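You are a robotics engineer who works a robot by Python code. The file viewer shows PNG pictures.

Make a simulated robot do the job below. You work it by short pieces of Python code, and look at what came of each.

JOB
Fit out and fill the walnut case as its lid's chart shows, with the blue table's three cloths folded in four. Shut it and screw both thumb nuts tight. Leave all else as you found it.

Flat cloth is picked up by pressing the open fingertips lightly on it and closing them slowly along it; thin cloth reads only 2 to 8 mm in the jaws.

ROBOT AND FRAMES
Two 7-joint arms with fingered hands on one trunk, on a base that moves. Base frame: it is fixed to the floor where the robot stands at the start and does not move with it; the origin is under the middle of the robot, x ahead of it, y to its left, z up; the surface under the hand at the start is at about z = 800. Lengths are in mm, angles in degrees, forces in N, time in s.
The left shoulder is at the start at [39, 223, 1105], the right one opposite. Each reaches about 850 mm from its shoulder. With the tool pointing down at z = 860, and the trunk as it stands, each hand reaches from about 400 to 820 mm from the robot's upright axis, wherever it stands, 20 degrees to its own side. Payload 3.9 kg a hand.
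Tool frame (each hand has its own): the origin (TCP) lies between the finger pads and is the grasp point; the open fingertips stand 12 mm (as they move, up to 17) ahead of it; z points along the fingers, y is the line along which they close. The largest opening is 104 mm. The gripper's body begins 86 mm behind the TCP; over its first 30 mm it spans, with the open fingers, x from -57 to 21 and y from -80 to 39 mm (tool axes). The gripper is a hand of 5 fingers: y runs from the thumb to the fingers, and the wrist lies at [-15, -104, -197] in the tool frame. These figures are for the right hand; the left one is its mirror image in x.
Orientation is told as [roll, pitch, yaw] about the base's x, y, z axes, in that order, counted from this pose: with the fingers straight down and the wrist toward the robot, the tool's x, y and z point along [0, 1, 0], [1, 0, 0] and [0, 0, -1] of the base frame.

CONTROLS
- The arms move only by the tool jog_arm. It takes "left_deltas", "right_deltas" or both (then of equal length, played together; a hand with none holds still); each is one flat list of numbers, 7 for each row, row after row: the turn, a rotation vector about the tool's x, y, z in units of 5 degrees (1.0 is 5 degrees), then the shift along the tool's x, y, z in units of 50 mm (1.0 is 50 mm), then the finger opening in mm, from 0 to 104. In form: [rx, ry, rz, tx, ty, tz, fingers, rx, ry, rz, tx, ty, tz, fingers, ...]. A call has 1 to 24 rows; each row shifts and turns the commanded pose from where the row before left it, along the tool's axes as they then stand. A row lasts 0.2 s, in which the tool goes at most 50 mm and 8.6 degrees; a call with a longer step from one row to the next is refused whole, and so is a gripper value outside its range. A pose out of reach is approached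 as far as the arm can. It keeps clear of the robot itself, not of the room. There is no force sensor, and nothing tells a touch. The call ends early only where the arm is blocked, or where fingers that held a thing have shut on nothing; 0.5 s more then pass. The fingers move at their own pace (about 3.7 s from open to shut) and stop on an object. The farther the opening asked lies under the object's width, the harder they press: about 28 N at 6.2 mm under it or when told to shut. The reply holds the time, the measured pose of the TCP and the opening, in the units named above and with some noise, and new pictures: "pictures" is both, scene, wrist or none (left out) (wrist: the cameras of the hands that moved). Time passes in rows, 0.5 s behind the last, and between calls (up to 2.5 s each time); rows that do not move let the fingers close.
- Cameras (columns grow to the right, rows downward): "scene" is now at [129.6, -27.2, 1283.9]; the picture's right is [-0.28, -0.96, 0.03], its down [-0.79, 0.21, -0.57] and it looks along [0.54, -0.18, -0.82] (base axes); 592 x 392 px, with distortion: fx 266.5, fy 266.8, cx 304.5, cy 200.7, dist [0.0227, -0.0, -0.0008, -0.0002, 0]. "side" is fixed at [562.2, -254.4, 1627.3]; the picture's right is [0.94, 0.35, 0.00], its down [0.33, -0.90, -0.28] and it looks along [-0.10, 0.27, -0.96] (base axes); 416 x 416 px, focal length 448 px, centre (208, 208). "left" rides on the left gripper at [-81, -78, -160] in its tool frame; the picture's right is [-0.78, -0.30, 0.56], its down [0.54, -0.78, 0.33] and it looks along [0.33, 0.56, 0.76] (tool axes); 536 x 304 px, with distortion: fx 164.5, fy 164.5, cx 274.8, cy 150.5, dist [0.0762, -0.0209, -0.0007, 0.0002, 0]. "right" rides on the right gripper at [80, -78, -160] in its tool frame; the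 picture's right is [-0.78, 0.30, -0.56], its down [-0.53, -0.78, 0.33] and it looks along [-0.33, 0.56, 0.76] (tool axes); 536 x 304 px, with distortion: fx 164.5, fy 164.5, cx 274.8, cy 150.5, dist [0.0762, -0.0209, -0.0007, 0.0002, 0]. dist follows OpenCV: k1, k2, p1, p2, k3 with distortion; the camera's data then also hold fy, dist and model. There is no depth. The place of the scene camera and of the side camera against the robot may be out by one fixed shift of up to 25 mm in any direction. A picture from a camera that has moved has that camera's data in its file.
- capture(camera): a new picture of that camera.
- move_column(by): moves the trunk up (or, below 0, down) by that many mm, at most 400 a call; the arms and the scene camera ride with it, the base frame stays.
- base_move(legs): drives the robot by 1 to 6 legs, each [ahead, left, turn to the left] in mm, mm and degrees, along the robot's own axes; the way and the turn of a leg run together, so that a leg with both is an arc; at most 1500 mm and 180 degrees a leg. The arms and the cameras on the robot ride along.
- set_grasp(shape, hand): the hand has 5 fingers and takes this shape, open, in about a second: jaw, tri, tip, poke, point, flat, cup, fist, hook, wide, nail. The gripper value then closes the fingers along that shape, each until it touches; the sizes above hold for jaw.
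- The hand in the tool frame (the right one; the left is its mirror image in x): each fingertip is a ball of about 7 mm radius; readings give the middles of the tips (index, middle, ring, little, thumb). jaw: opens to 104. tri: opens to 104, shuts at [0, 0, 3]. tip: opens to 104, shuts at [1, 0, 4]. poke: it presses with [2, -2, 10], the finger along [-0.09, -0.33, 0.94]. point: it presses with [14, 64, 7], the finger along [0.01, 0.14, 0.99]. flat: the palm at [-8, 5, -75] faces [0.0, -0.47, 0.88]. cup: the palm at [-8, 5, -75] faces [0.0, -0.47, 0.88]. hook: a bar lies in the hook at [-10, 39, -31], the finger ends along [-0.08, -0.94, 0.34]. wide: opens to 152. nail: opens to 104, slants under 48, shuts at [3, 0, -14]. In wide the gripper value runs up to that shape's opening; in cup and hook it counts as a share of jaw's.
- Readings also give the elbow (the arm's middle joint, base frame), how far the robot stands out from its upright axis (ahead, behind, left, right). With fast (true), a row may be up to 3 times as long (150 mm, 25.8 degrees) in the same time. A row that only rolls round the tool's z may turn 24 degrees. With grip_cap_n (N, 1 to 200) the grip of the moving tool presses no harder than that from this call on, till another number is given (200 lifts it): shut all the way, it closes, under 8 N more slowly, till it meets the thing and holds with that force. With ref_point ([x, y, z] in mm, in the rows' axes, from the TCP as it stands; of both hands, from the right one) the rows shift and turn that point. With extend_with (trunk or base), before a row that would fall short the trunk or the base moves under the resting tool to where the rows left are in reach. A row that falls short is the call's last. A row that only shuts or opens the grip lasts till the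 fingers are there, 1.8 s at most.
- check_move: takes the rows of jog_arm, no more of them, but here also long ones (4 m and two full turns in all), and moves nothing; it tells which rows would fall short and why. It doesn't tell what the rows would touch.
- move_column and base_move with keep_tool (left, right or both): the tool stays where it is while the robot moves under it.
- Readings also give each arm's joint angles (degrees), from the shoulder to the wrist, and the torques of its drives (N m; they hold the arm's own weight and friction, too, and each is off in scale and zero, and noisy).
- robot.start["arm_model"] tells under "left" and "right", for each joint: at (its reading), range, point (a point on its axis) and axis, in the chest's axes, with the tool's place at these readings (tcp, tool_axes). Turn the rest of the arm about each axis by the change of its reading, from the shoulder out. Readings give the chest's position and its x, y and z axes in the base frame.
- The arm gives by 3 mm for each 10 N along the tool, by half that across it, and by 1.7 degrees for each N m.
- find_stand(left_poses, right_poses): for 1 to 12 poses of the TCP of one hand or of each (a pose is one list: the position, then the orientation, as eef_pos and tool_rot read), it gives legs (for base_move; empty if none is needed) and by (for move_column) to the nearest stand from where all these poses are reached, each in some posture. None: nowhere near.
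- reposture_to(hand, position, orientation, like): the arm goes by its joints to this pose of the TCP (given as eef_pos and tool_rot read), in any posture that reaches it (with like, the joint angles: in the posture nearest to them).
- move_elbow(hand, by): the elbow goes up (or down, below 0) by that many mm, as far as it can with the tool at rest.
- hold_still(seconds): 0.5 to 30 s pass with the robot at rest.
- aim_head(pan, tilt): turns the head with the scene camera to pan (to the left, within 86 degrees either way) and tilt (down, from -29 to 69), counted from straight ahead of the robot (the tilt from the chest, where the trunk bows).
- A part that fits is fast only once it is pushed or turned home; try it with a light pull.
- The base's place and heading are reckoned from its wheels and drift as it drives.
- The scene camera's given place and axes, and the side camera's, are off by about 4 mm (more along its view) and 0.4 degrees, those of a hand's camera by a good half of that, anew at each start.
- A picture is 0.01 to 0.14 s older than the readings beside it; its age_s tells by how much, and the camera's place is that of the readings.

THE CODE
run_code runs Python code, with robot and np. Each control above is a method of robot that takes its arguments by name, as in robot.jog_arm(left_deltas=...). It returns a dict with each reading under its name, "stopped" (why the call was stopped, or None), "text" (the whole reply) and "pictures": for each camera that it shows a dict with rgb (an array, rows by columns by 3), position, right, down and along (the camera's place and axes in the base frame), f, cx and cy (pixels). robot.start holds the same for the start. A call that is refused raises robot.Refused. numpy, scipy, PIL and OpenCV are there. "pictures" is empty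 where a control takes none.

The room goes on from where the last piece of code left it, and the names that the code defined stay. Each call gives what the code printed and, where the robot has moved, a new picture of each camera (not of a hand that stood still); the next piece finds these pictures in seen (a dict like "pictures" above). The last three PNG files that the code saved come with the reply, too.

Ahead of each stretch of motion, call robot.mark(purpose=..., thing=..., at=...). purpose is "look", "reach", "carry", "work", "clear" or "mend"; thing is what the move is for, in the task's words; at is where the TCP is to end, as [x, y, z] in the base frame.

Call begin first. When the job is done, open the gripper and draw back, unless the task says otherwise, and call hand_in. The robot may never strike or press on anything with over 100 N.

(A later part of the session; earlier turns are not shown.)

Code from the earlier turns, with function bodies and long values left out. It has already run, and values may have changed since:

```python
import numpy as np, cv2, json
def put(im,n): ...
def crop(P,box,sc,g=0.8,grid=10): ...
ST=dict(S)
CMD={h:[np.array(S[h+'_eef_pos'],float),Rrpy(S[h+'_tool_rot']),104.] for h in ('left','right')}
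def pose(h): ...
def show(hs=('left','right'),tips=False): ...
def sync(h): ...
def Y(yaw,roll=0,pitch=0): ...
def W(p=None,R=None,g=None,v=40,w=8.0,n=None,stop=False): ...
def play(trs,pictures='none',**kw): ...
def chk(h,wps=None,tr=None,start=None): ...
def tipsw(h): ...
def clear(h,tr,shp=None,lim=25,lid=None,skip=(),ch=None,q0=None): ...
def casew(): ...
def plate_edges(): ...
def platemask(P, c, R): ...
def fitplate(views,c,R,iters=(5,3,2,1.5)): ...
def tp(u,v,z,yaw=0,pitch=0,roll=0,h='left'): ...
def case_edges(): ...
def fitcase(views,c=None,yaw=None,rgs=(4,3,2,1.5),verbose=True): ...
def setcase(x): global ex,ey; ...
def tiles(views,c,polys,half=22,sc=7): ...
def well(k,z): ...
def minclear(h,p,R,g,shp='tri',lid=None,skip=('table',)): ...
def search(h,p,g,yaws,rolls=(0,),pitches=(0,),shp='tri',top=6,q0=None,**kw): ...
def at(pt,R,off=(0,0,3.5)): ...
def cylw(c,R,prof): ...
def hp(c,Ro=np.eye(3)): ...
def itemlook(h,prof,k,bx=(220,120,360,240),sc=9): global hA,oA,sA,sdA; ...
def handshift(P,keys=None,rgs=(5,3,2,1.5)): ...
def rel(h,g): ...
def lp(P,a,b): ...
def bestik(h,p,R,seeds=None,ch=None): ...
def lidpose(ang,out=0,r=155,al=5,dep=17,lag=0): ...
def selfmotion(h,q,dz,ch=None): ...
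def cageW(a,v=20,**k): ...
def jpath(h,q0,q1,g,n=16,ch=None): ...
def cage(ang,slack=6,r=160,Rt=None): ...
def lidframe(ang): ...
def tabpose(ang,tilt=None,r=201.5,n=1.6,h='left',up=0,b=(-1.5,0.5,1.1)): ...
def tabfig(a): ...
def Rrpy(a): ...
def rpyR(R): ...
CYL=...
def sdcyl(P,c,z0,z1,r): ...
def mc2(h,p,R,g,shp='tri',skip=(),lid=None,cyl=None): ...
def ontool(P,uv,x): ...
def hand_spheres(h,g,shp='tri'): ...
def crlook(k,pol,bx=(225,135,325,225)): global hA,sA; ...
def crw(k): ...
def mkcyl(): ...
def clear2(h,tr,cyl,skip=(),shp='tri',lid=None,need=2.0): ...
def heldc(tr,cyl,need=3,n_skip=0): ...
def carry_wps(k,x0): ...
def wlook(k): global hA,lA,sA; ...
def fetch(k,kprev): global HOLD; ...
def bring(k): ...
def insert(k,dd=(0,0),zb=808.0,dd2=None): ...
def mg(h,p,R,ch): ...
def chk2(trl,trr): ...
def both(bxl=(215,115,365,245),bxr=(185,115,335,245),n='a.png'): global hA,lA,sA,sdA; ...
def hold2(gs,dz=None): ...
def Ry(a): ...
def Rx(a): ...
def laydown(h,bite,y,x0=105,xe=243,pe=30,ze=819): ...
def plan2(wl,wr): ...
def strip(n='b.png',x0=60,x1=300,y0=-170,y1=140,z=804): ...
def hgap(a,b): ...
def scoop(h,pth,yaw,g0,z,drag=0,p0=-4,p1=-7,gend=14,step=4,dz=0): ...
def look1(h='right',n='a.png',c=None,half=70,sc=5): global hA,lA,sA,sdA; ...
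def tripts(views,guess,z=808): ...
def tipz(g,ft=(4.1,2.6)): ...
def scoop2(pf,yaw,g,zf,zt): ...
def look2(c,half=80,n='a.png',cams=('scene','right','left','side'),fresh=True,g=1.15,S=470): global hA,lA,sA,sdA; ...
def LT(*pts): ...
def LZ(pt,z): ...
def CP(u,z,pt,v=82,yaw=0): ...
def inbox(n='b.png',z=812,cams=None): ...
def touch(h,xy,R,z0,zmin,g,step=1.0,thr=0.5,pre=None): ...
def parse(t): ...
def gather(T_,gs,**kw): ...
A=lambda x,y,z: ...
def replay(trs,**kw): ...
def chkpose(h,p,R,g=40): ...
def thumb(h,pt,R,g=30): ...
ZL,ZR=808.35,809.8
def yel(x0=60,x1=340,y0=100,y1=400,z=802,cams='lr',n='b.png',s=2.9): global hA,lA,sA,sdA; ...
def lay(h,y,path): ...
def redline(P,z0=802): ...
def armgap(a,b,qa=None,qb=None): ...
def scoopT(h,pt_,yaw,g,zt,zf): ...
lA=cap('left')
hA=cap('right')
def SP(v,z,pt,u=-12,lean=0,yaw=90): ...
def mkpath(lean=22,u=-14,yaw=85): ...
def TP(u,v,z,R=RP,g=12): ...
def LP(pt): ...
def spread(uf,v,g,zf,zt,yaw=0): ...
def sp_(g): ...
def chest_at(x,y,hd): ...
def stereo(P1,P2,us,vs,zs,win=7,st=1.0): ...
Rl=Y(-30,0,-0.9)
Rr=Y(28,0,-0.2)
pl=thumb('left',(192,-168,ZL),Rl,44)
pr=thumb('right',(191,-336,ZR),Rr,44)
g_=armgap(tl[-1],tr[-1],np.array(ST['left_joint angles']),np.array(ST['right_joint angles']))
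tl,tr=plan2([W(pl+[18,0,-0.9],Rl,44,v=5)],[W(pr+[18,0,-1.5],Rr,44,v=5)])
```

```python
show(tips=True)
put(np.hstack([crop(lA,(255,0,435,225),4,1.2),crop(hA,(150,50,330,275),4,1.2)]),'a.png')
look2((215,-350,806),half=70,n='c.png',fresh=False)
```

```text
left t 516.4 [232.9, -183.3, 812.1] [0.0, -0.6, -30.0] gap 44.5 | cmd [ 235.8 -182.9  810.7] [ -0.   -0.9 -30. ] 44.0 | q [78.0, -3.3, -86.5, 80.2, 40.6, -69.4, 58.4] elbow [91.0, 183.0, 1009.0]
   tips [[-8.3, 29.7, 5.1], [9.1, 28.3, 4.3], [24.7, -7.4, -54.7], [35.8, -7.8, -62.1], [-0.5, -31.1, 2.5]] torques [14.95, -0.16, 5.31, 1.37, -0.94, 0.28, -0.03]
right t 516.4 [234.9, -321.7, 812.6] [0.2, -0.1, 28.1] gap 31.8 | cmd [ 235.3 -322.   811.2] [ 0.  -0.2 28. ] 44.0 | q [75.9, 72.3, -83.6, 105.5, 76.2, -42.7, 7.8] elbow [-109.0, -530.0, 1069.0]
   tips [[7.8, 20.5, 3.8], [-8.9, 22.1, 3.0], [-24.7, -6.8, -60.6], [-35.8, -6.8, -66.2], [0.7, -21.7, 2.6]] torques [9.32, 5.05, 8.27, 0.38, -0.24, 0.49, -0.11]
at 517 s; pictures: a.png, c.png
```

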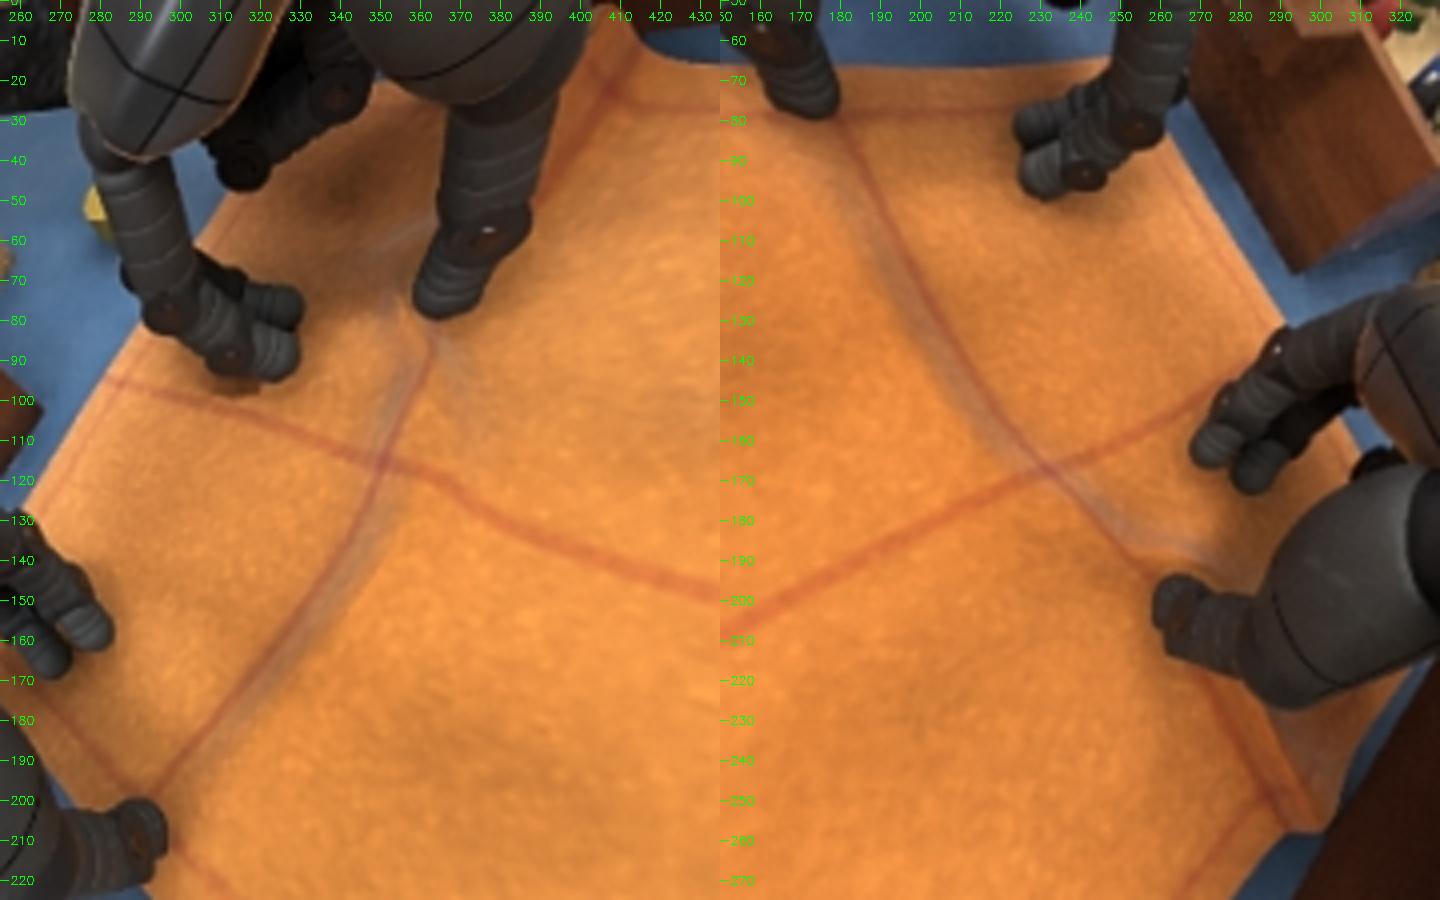

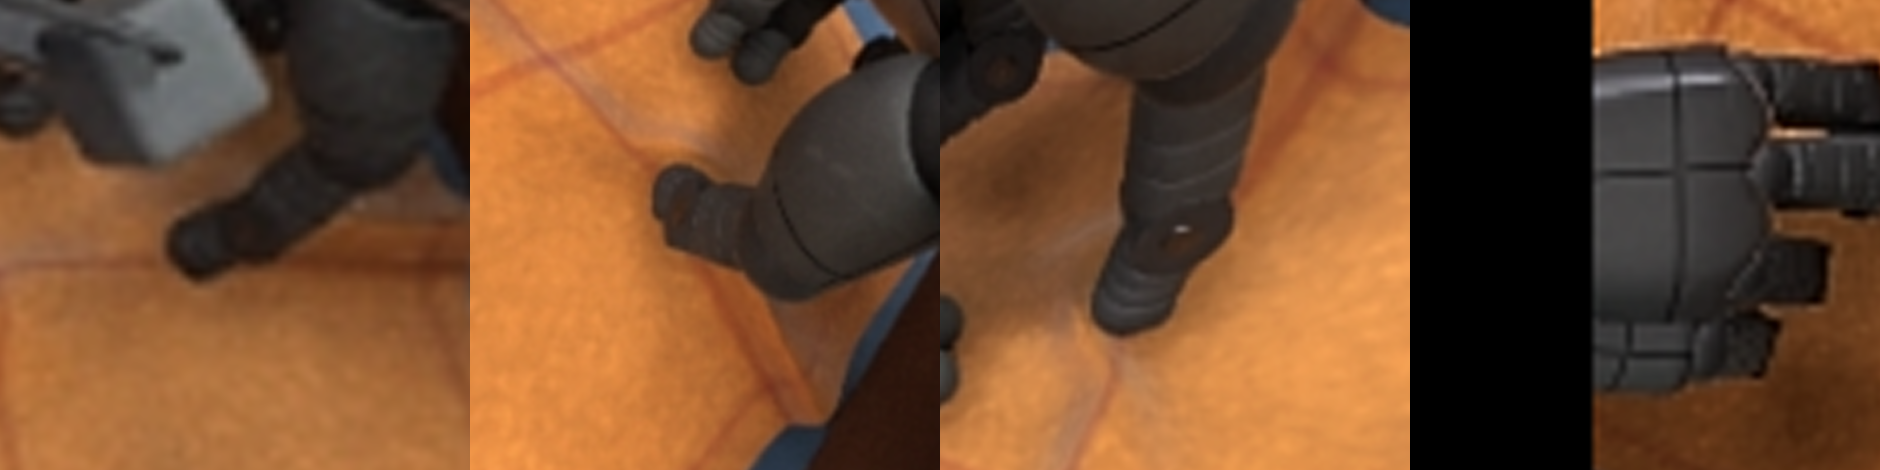

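```python
sync('left'); sync('right')
Rl=Y(-24,0,-0.9); Rr=Y(24,0,-0.2); G0=56
def ctr(h,xy,R,g,zt): 
    p=thumb(h,(0,0,zt),R,g); return A(xy[0],xy[1],p[2])
pl=ctr('left',(205,-205),Rl,G0,ZL); pr=ctr('right',(212,-368),Rr,G0,ZR); print(pl,pr)
p0l,p0r=CMD['left'][0].copy(),CMD['right'][0].copy()
wl=[W(p0l+[0,0,11],CMD['left'][1],44,v=7),W((p0l+pl)/2+[0,0,17],Rl,50,v=14),W(pl+[0,0,11],Rl,G0,v=14),W(pl+[0,0,3],Rl,G0,v=6,stop=True)]
wr=[W(p0r+[0,0,11],CMD['right'][1],36,v=7),W((p0r+pr)/2+[0,0,19],Rr,48,v=14),W(pr+[0,0,12],Rr,G0,v=14),W(pr+[0,0,3],Rr,G0,v=6,stop=True)]
tl,tr=plan2(wl,wr); qa=np.array(ST['left_joint angles']); qb=np.array(ST['right_joint angles'])
g_=[armgap(a,b,qa,qb)[0] for a,b in zip(tl,tr)]; print(g_); clear('left',tl); clear('right',tr); a_,b_=chk('left',tr=tl),chk('right',tr=tr); assert 'every row' in a_ and 'every row' in b_ and min(g_)>17
clear2('right',tr,CYL,need=5); clear2('left',tl,CYL,need=5)
robot.mark(purpose='reach',thing='orange cloth: astride the ruck',at=[float(x) for x in pr.round()])
r=replay({'left':tl,'right':tr})
for h in ('left','right'): print(h,pose(h)[0]-CMD[h][0],tipsw(h)[[0,1,4]].round(1).tolist())
yel(80,330,-430,-140,801,'lr',n='b.png',s=2.8); put(np.hstack([crop(lA,(235,0,435,235),4,1.2),crop(hA,(130,30,330,265),4,1.2)]),'a.png')
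```

```text
[ 205.  -205.   811.7] [ 212.  -368.   812.7]
[24, 24, 22, 18, 19, 25, 28, 29, 29]
ik err 0.0 margin 15 end q [ 80.  -8. -90.  81.  39. -74.  70.] {'table': (3.9, 'finger', 0)}
ik err 0.0 margin 36 end q [ 75.  80. -84. 107.  79. -41.   6.] {'rtable': (20.9, 'curled', 8), 'table': (4.2, 'finger', 0)}
{}
{}
left [ 1.4  0.1 -0.8] [[235.5, -226.2, 810.9], [242.3, -211.2, 810.5], [173.7, -190.0, 810.5]]
right [ 0.   0.2 -0.9] [[240.9, -345.1, 810.7], [247.7, -361.9, 810.2], [178.5, -382.1, 811.1]]
at 520 s; pictures: scene, right, left, side, b.png, a.png
```

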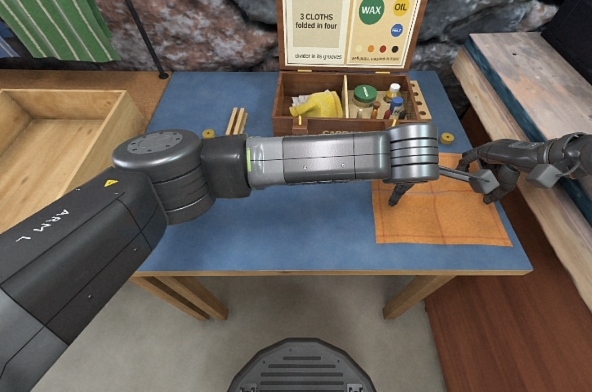

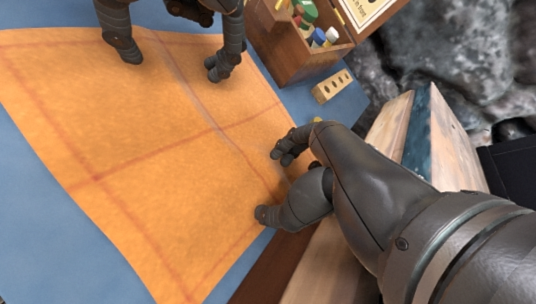

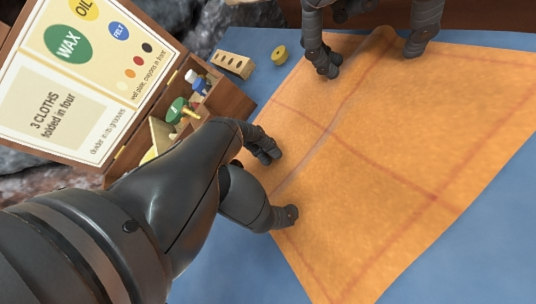

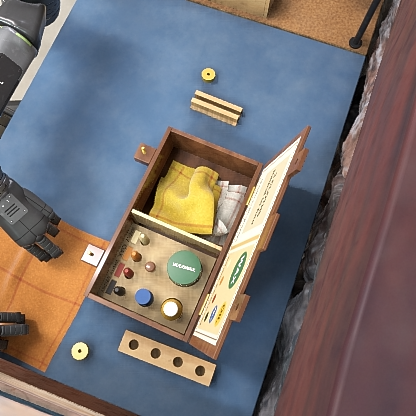

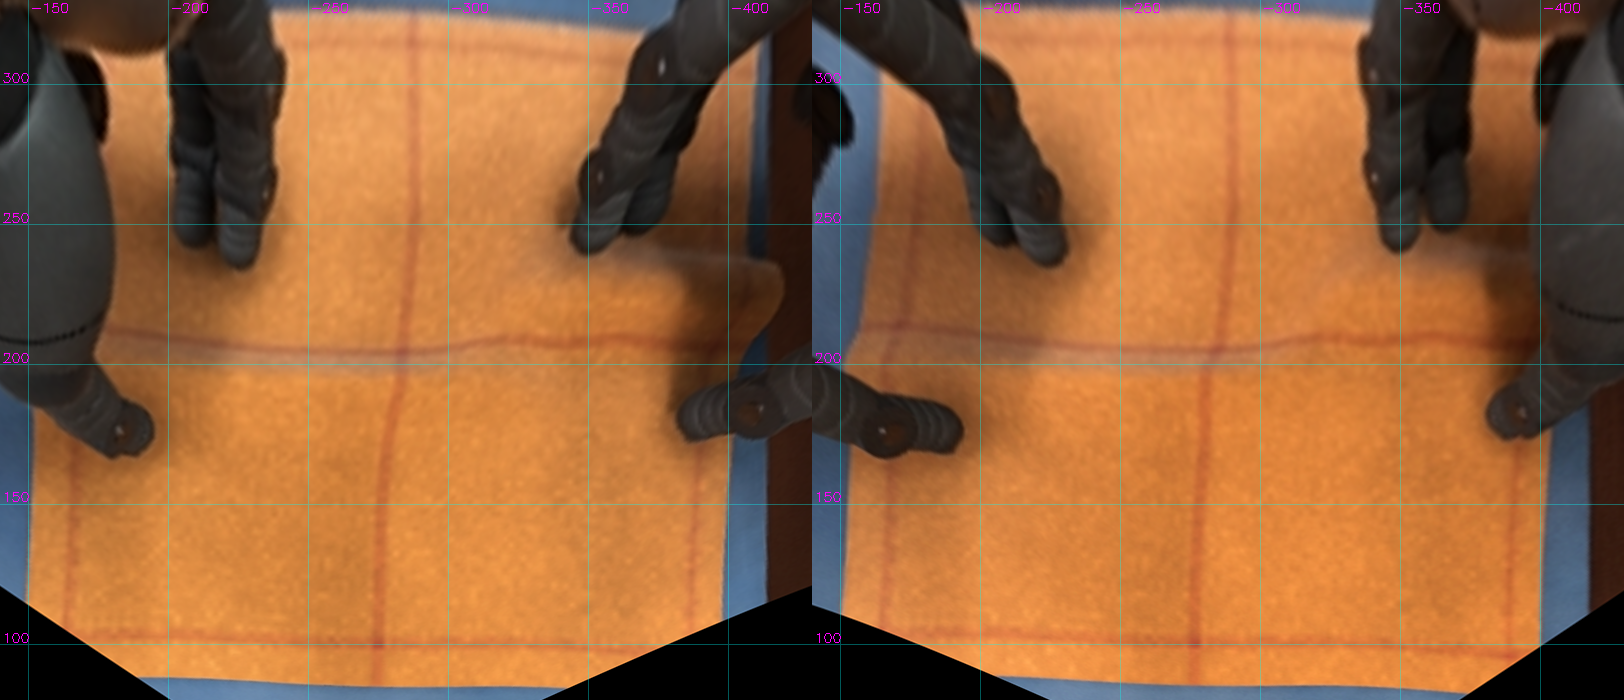

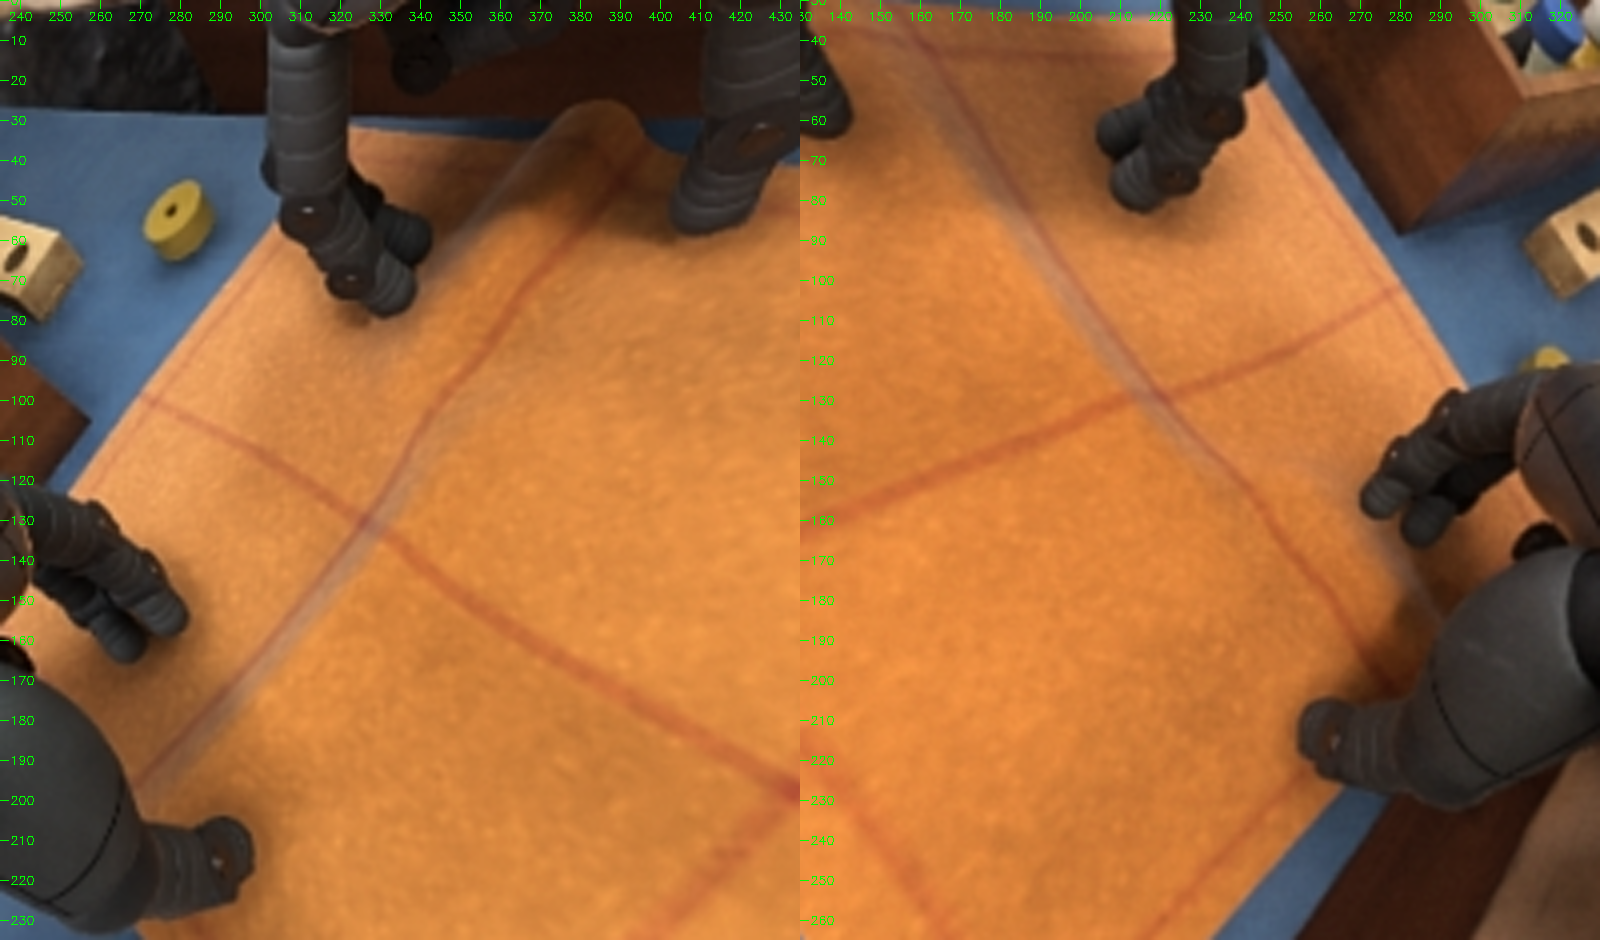

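```python
Pl=pl+[-1,0,-1.0]; Pr=pr+[-1,0,-1.1]
robot.mark(purpose='work',thing='orange cloth: pinch the middle line',at=[float(x) for x in Pr.round()])
r=replay({'left':[(Pl,Rl,56.)]*2,'right':[(Pr,Rr,56.)]*2})
for h in ('left','right'): print(h,pose(h)[0]-CMD[h][0],tipsw(h)[[0,1,4]].round(1).tolist())
gs=(52,48,44,40,36,32,28,24)
r=replay({'left':[(Pl,Rl,float(g)) for g in gs],'right':[(Pr,Rr,float(g)) for g in gs]},grip_cap_n=9)
for h in ('left','right'): print(h,ST[h+'_finger_gap'],pose(h)[0]-CMD[h][0],tipsw(h)[[0,1,4]].round(1).tolist())
yel(80,330,-430,-140,801,'lr',n='b.png',s=2.8); put(np.hstack([crop(lA,(235,0,435,235),4,1.2),crop(hA,(130,30,330,265),4,1.2)]),'a.png')
```

```text
left [1.3 0.4 1.2] [[234.4, -225.9, 808.8], [241.2, -210.9, 808.4], [173.8, -190.3, 809.1]]
right [0.5 0.2 1.1] [[240.4, -345.1, 808.5], [247.2, -361.9, 808.1], [178.0, -382.1, 809.1]]
STOPPED: stopped in row 3 (left hand): the held thing left the tool; the commanded pose is now the measured one
t: 522.8
left_eef_pos: [206.5, -205.2, 812.6]
left_tool_rot: [-0.1, -1.1, -24.1]
left_finger_gap: 44.8
left_shape: tri
left_fingertips: [[-7.8, 29.5, 3.3], [8.3, 28.9, 4.2], [24.7, -7.4, -54.7], [35.8, -7.8, -62.1], [-0.4, -31.6, 3.5]]
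left_joint angles: [76.6, -7.8, -87.0, 81.3, 35.6, -76.4, 67.8]
left_joint torques: [13.77, -2.57, 5.18, 2.73, -0.2, 0.06, -0.04]
left_elbow: [85.0, 157.0, 1002.0]
right_eef_pos: [212.9, -367.3, 813.0]
right_tool_rot: [0.1, -0.4, 23.9]
right_finger_gap: 45.1
right_shape: tri
right_fingertips: [[9.3, 29.6, 4.3], [-9.0, 30.2, 3.9], [-24.2, -7.1, -55.6], [-36.8, -9
STOPPED: stopped in row 6 (right hand): the held thing left the tool; the commanded pose is now the measured one
t: 526.4
left_eef_pos: [203.7, -205.0, 811.2]
left_tool_rot: [-0.1, -1.2, -24.1]
left_finger_gap: 17.9
left_shape: tri
left_fingertips: [[-8.5, 15.6, 3.1], [9.8, 14.5, 1.8], [24.9, -5.5, -62.1], [37.4, -7.1, -68.1], [0.1, -11.6, 2.6]]
left_joint angles: [76.4, -7.7, -87.2, 81.8, 35.2, -76.5, 68.2]
left_joint torques: [13.86, -2.68, 5.48, 2.25, -0.2, 0.02, -0.07]
left_elbow: [85.0, 158.0, 1001.0]
right_eef_pos: [210.4, -368.2, 812.9]
right_tool_rot: [0.1, -0.4, 23.9]
right_finger_gap: 24.6
right_shape: tri
right_fingertips: [[8.7, 20.0, 4.4], [-8.7, 19.5, 3.2], [-24.2, -7.1, -55.6], [-36.5, -7.
left 17.9 [0. 0. 0.] [[214.5, -219.2, 808.4], [221.0, -202.0, 809.7], [193.2, -200.2, 808.4]]
right 24.6 [0. 0. 0.] [[225.2, -352.1, 808.7], [231.8, -368.2, 809.8], [192.3, -376.3, 809.3]]
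at 526 s; pictures: scene, right, left, side, b.png, a.png
```

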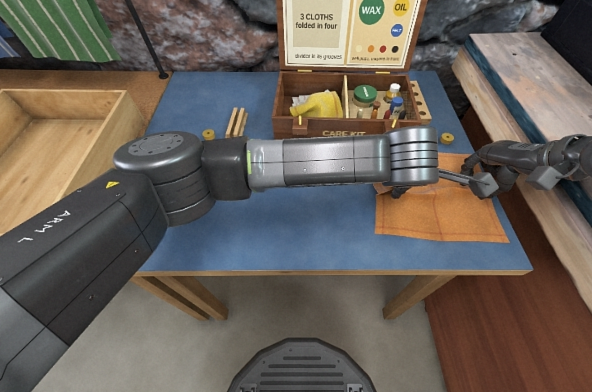

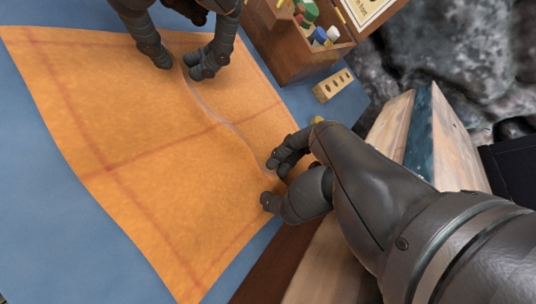

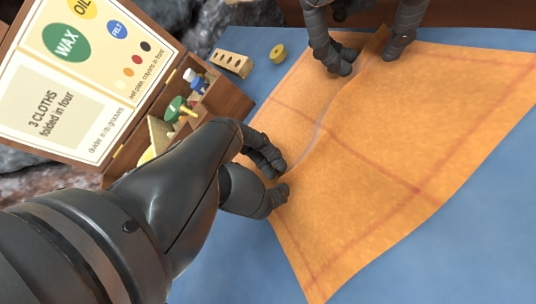

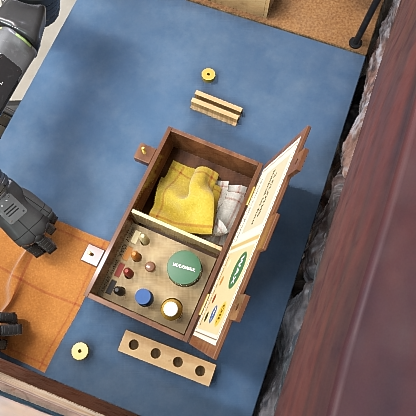

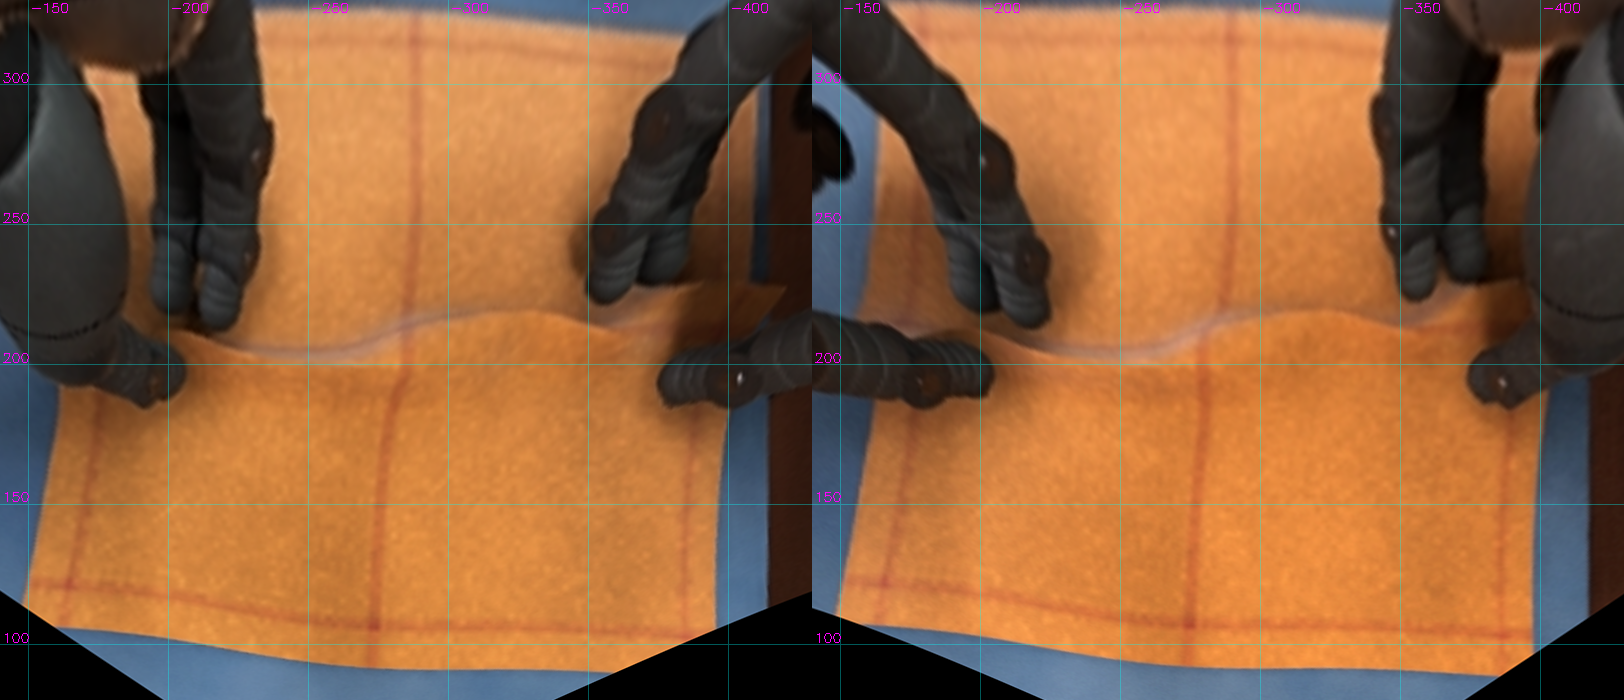

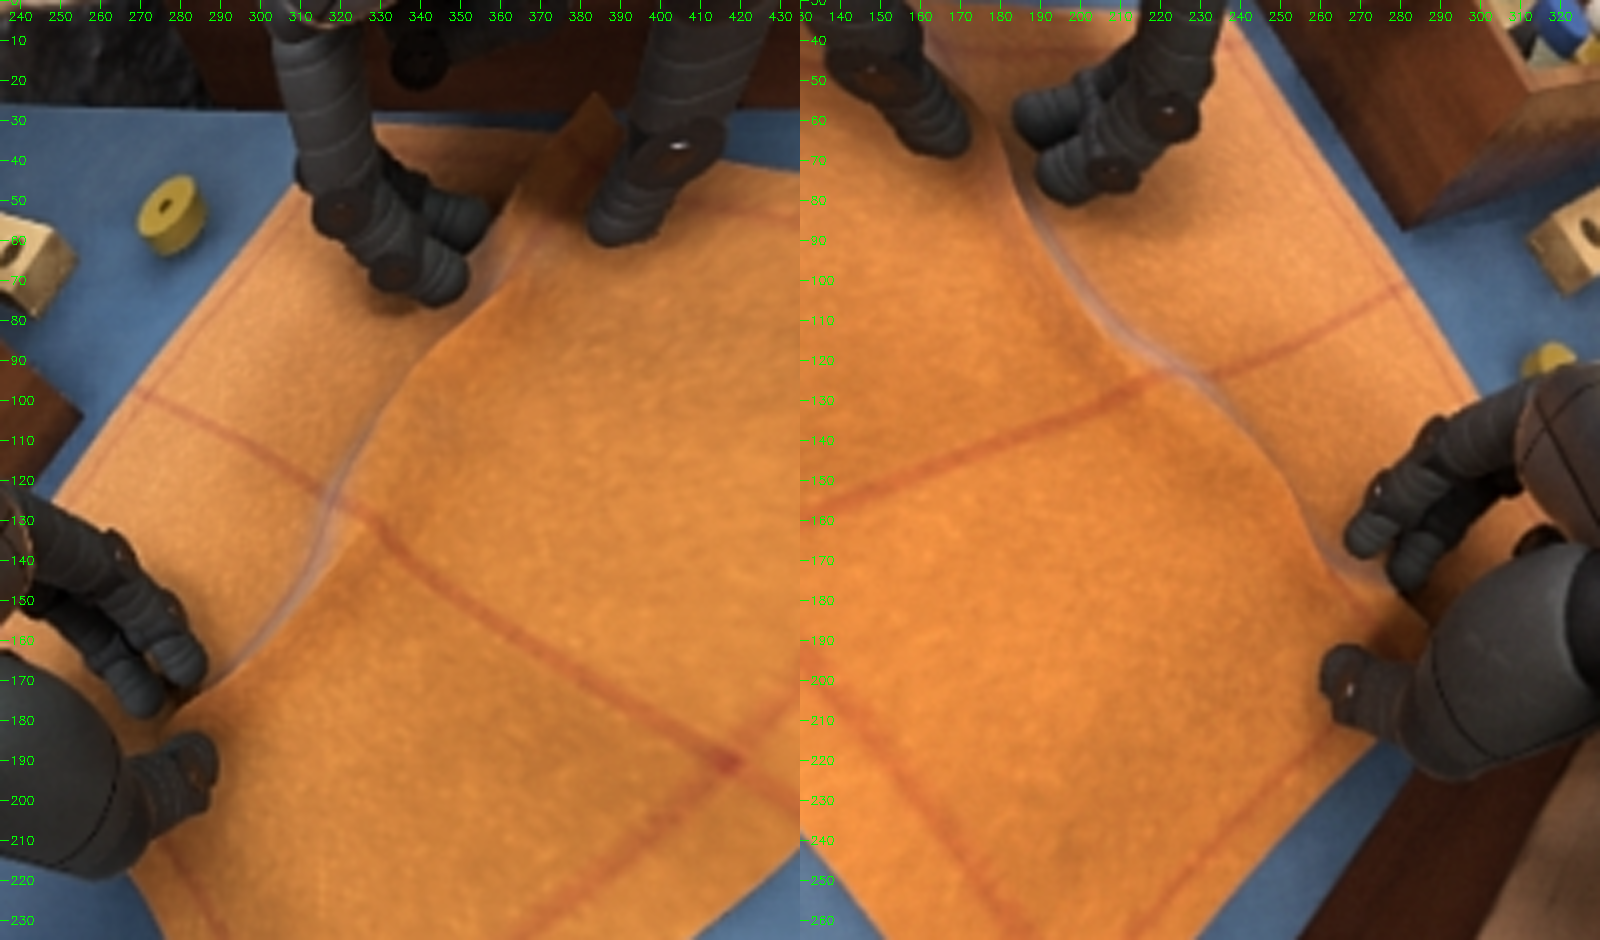

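```python
Pl2=pl+[-1,0,-0.7]; Pr2=pr+[-1,0,-0.7]
r=replay({'left':[(Pl2,Rl,float(g)) for g in (14,10,6,2,0,0,0,0)],'right':[(Pr2,Rr,float(g)) for g in (20,16,12,8,4,0,0,0)]},grip_cap_n=9)
for h in ('left','right'): print(h,ST[h+'_finger_gap'],pose(h)[0]-CMD[h][0],ST[h+'_fingertips'])
yel(80,330,-430,-140,801,'lr',n='b.png',s=2.8); put(np.hstack([crop(lA,(235,0,435,235),4,1.2),crop(hA,(130,30,330,265),4,1.2)]),'a.png')
```

```text
left 9.1 [ 0.2  0.1 -0. ] [[-8.1, 9.6, 3.6], [9.1, 8.6, 2.4], [25.0, -4.8, -66.1], [35.8, -6.1, -70.7], [-1.3, -3.6, -0.2]]
right 10.2 [ 0.1 -0.1 -0.2] [[8.4, 7.7, 2.5], [-9.0, 10.4, 3.4], [-25.0, -5.3, -64.6], [-36.3, -6.2, -70.2], [0.6, -4.5, 0.2]]
at 528 s; pictures: scene, right, left, side, b.png, a.png
```

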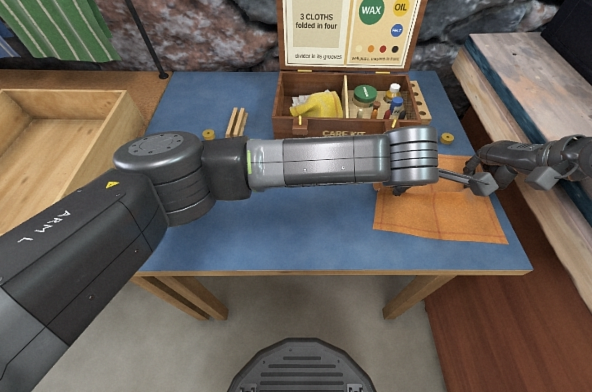

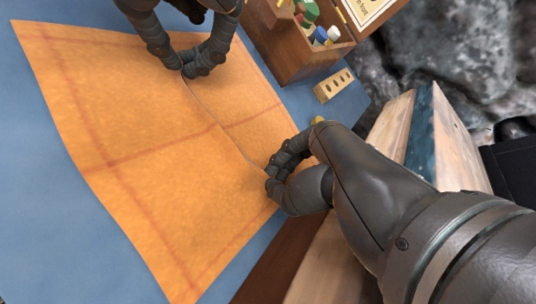

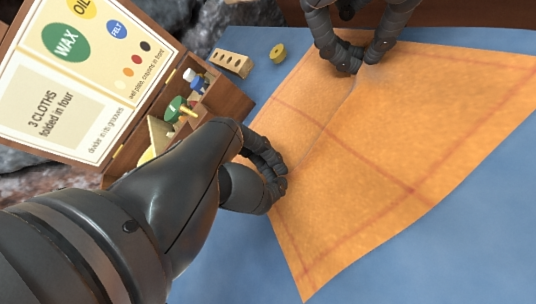

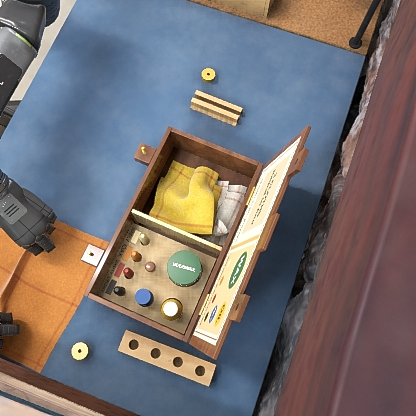

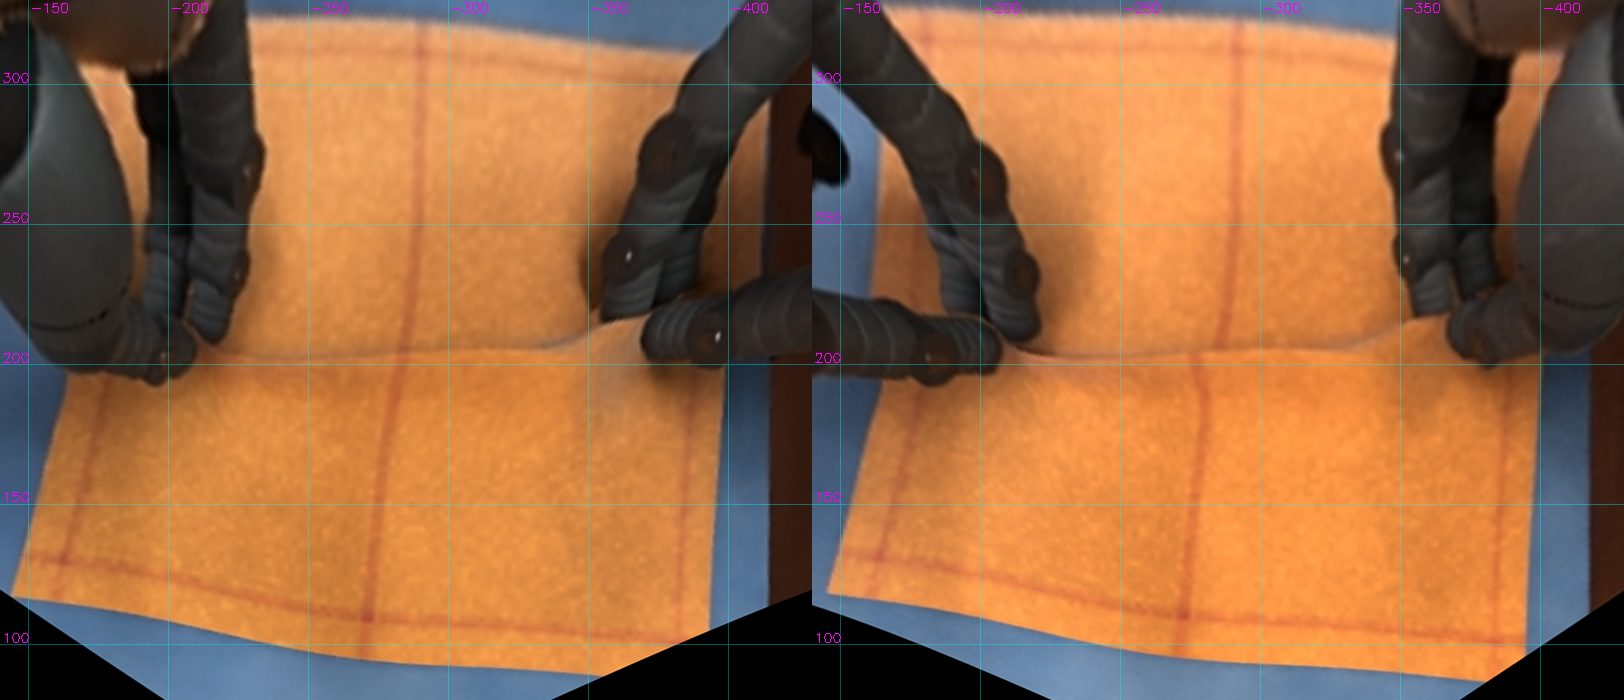

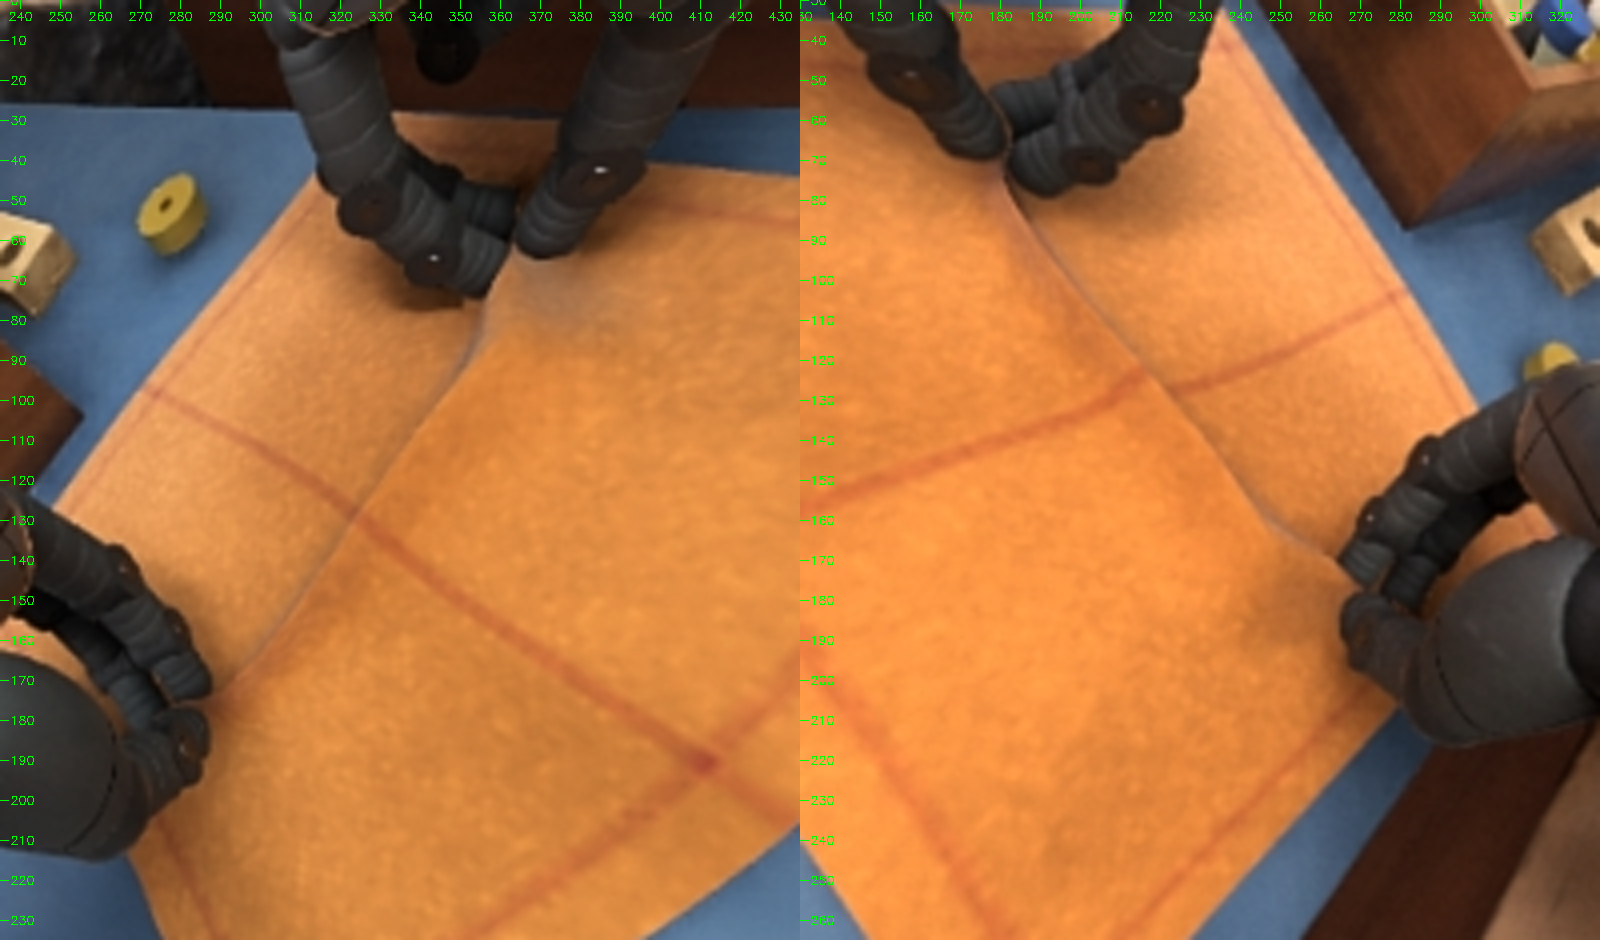

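```python
robot.mark(purpose='work',thing='orange cloth: lift by its middle line so it hangs in half',at=[205,-365,950])
p0l,p0r=CMD['left'][0].copy(),CMD['right'][0].copy()
tl,tr=plan2([W(p0l+[0,-0.5,10],Rl,0,v=5),W(p0l+[0,-1,42],Rl,0,v=10)],[W(p0r+[0,0.5,10],Rr,0,v=5),W(p0r+[-2,1,42],Rr,0,v=10)])
r=replay({'left':tl,'right':tr})
for h in ('left','right'): print(h,ST[h+'_finger_gap'],ST[h+'_fingertips'])
both(); put(np.hstack([crop(lA,(235,0,435,275),3,1.2),crop(hA,(130,20,330,295),3,1.2)]),'a.png')
```

```text
left 9.1 [[-8.1, 9.6, 3.6], [9.1, 8.6, 2.4], [25.0, -4.8, -66.1], [35.8, -6.1, -70.7], [-1.3, -3.6, -0.2]]
right 5.0 [[8.2, 8.1, 3.8], [-8.2, 8.5, 4.1], [-25.4, -4.5, -65.7], [-36.3, -6.2, -70.2], [0.9, -4.6, 1.2]]
at 530 s; pictures: scene, right, left, side, a.png
```

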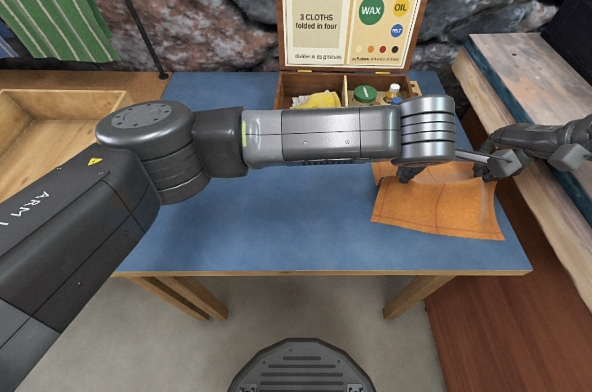

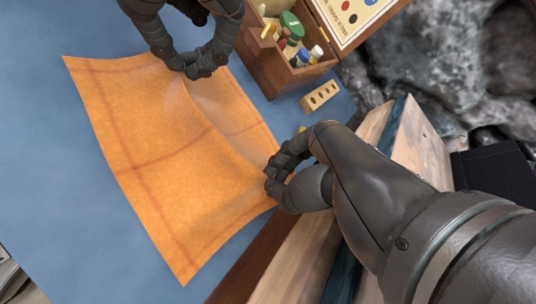

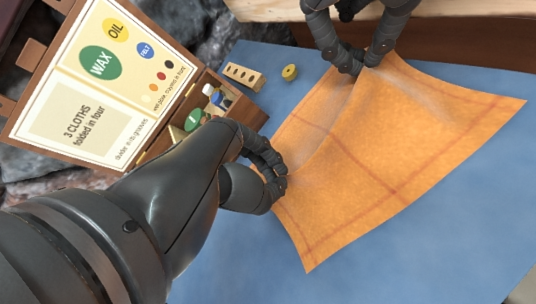

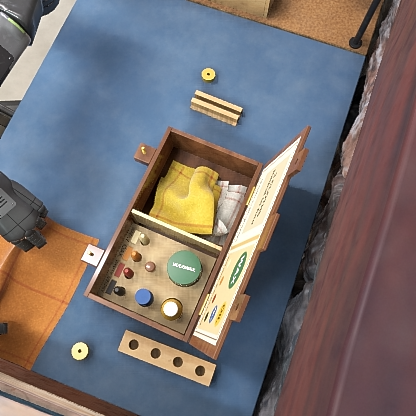

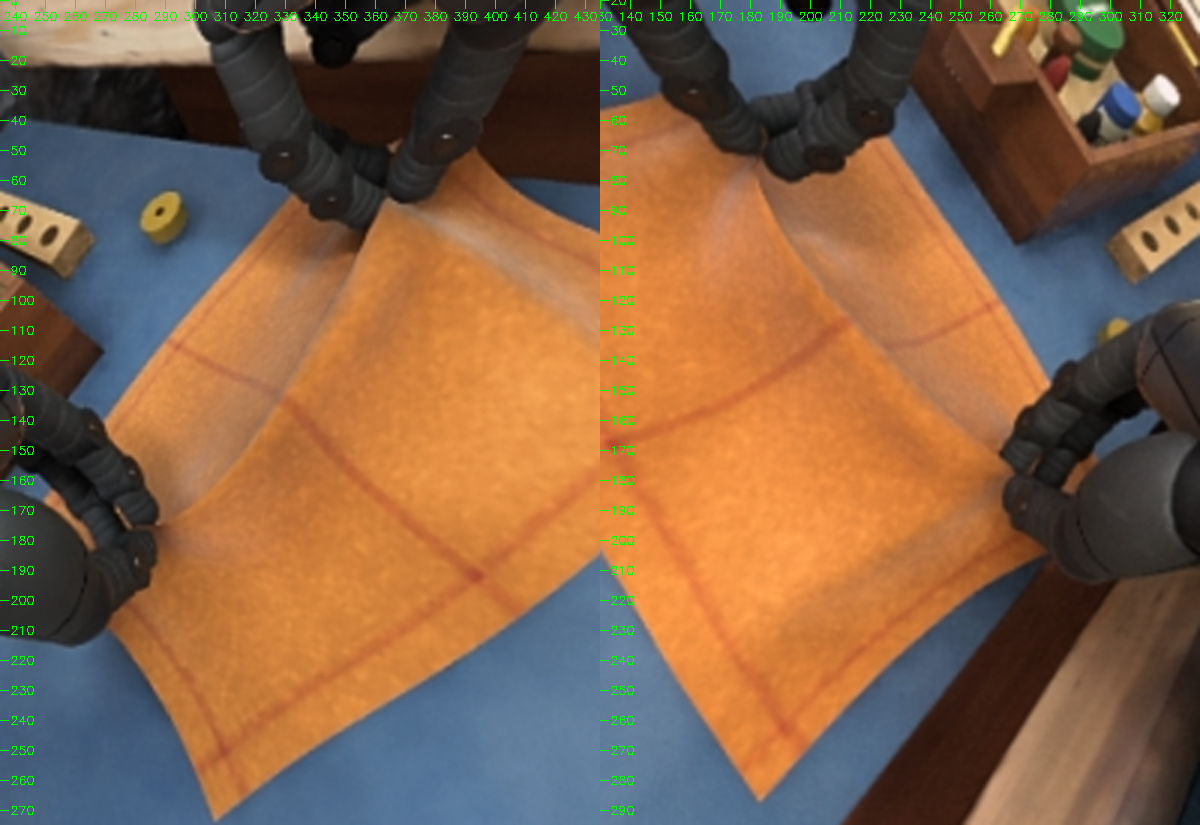

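```python
DY=168
pth=[(203,-200,920,18),(198,-170,955,25),(165,100,955,38),(140,274,938,30)]
wl=[W(A(x,y,z),Rl,0,v=v) for x,y,z,v in pth]; wr=[W(A(x+max(0,(100-y))/75,y-DY,z),Rr,0,v=v) for x,y,z,v in pth]
tl,tr=plan2(wl,wr); qa=np.array(ST['left_joint angles']); qb=np.array(ST['right_joint angles'])
g_=[armgap(a,b,qa,qb)[0] for a,b in zip(tl,tr)]; print(len(tl),g_); clear('left',tl); clear('right',tr); a_,b_=chk('left',tr=tl),chk('right',tr=tr); print(a_[:200],b_[:200])
assert 'every row' in a_ and 'every row' in b_ and min(g_)>17
robot.mark(purpose='carry',thing='orange cloth, hanging in half, to the free part of the table',at=[140,106,938])
r=replay({'left':tl,'right':tr}); show()
for h in ('left','right'): print(h,ST[h+'_finger_gap'],ST[h+'_fingertips'])
look2((140,190,875),half=150)
```

```text
21 [27, 28, 30, 32, 33, 33, 33, 33, 33, 33, 33, 33, 33, 33, 33, 33, 33, 33, 33, 33, 33]
ik err 0.0 margin 10 end q [ 95.  84. -84. 133.  77. -60.  28.] {}
ik err 0.0 margin 15 end q [102.   7. -90. 112.  59. -83.  83.] {}
every row is in reach
left fingertips at the last pose, as now bent (base frame): [[146.0, 263.0, 934.0], [151.0, 279.0, 935.0], [145.0, 299.0, 1003.0], [149.0, 311.0, 1008.0], [136.0, 275.0, 937.0]] right hand would fall short: row 11, 12, 13, 14, 15, 16, 17, 18, 19, 20, 21 (row 11: the arm would meet the other arm; short by 23.0 mm and 0.0 degrees; the last pose is in reach with the trunk moved 
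Traceback (most recent call last):
  File "code250", line 6, in <module>
    assert 'every row' in a_ and 'every row' in b_ and min(g_)>17
           ^^^^^^^^^^^^^^^^^^^^^^^^^^^^^^^^^^^^^^^^^^^^^^^^^^^^^^
AssertionError
at 530 s; pictures: scene, side
```

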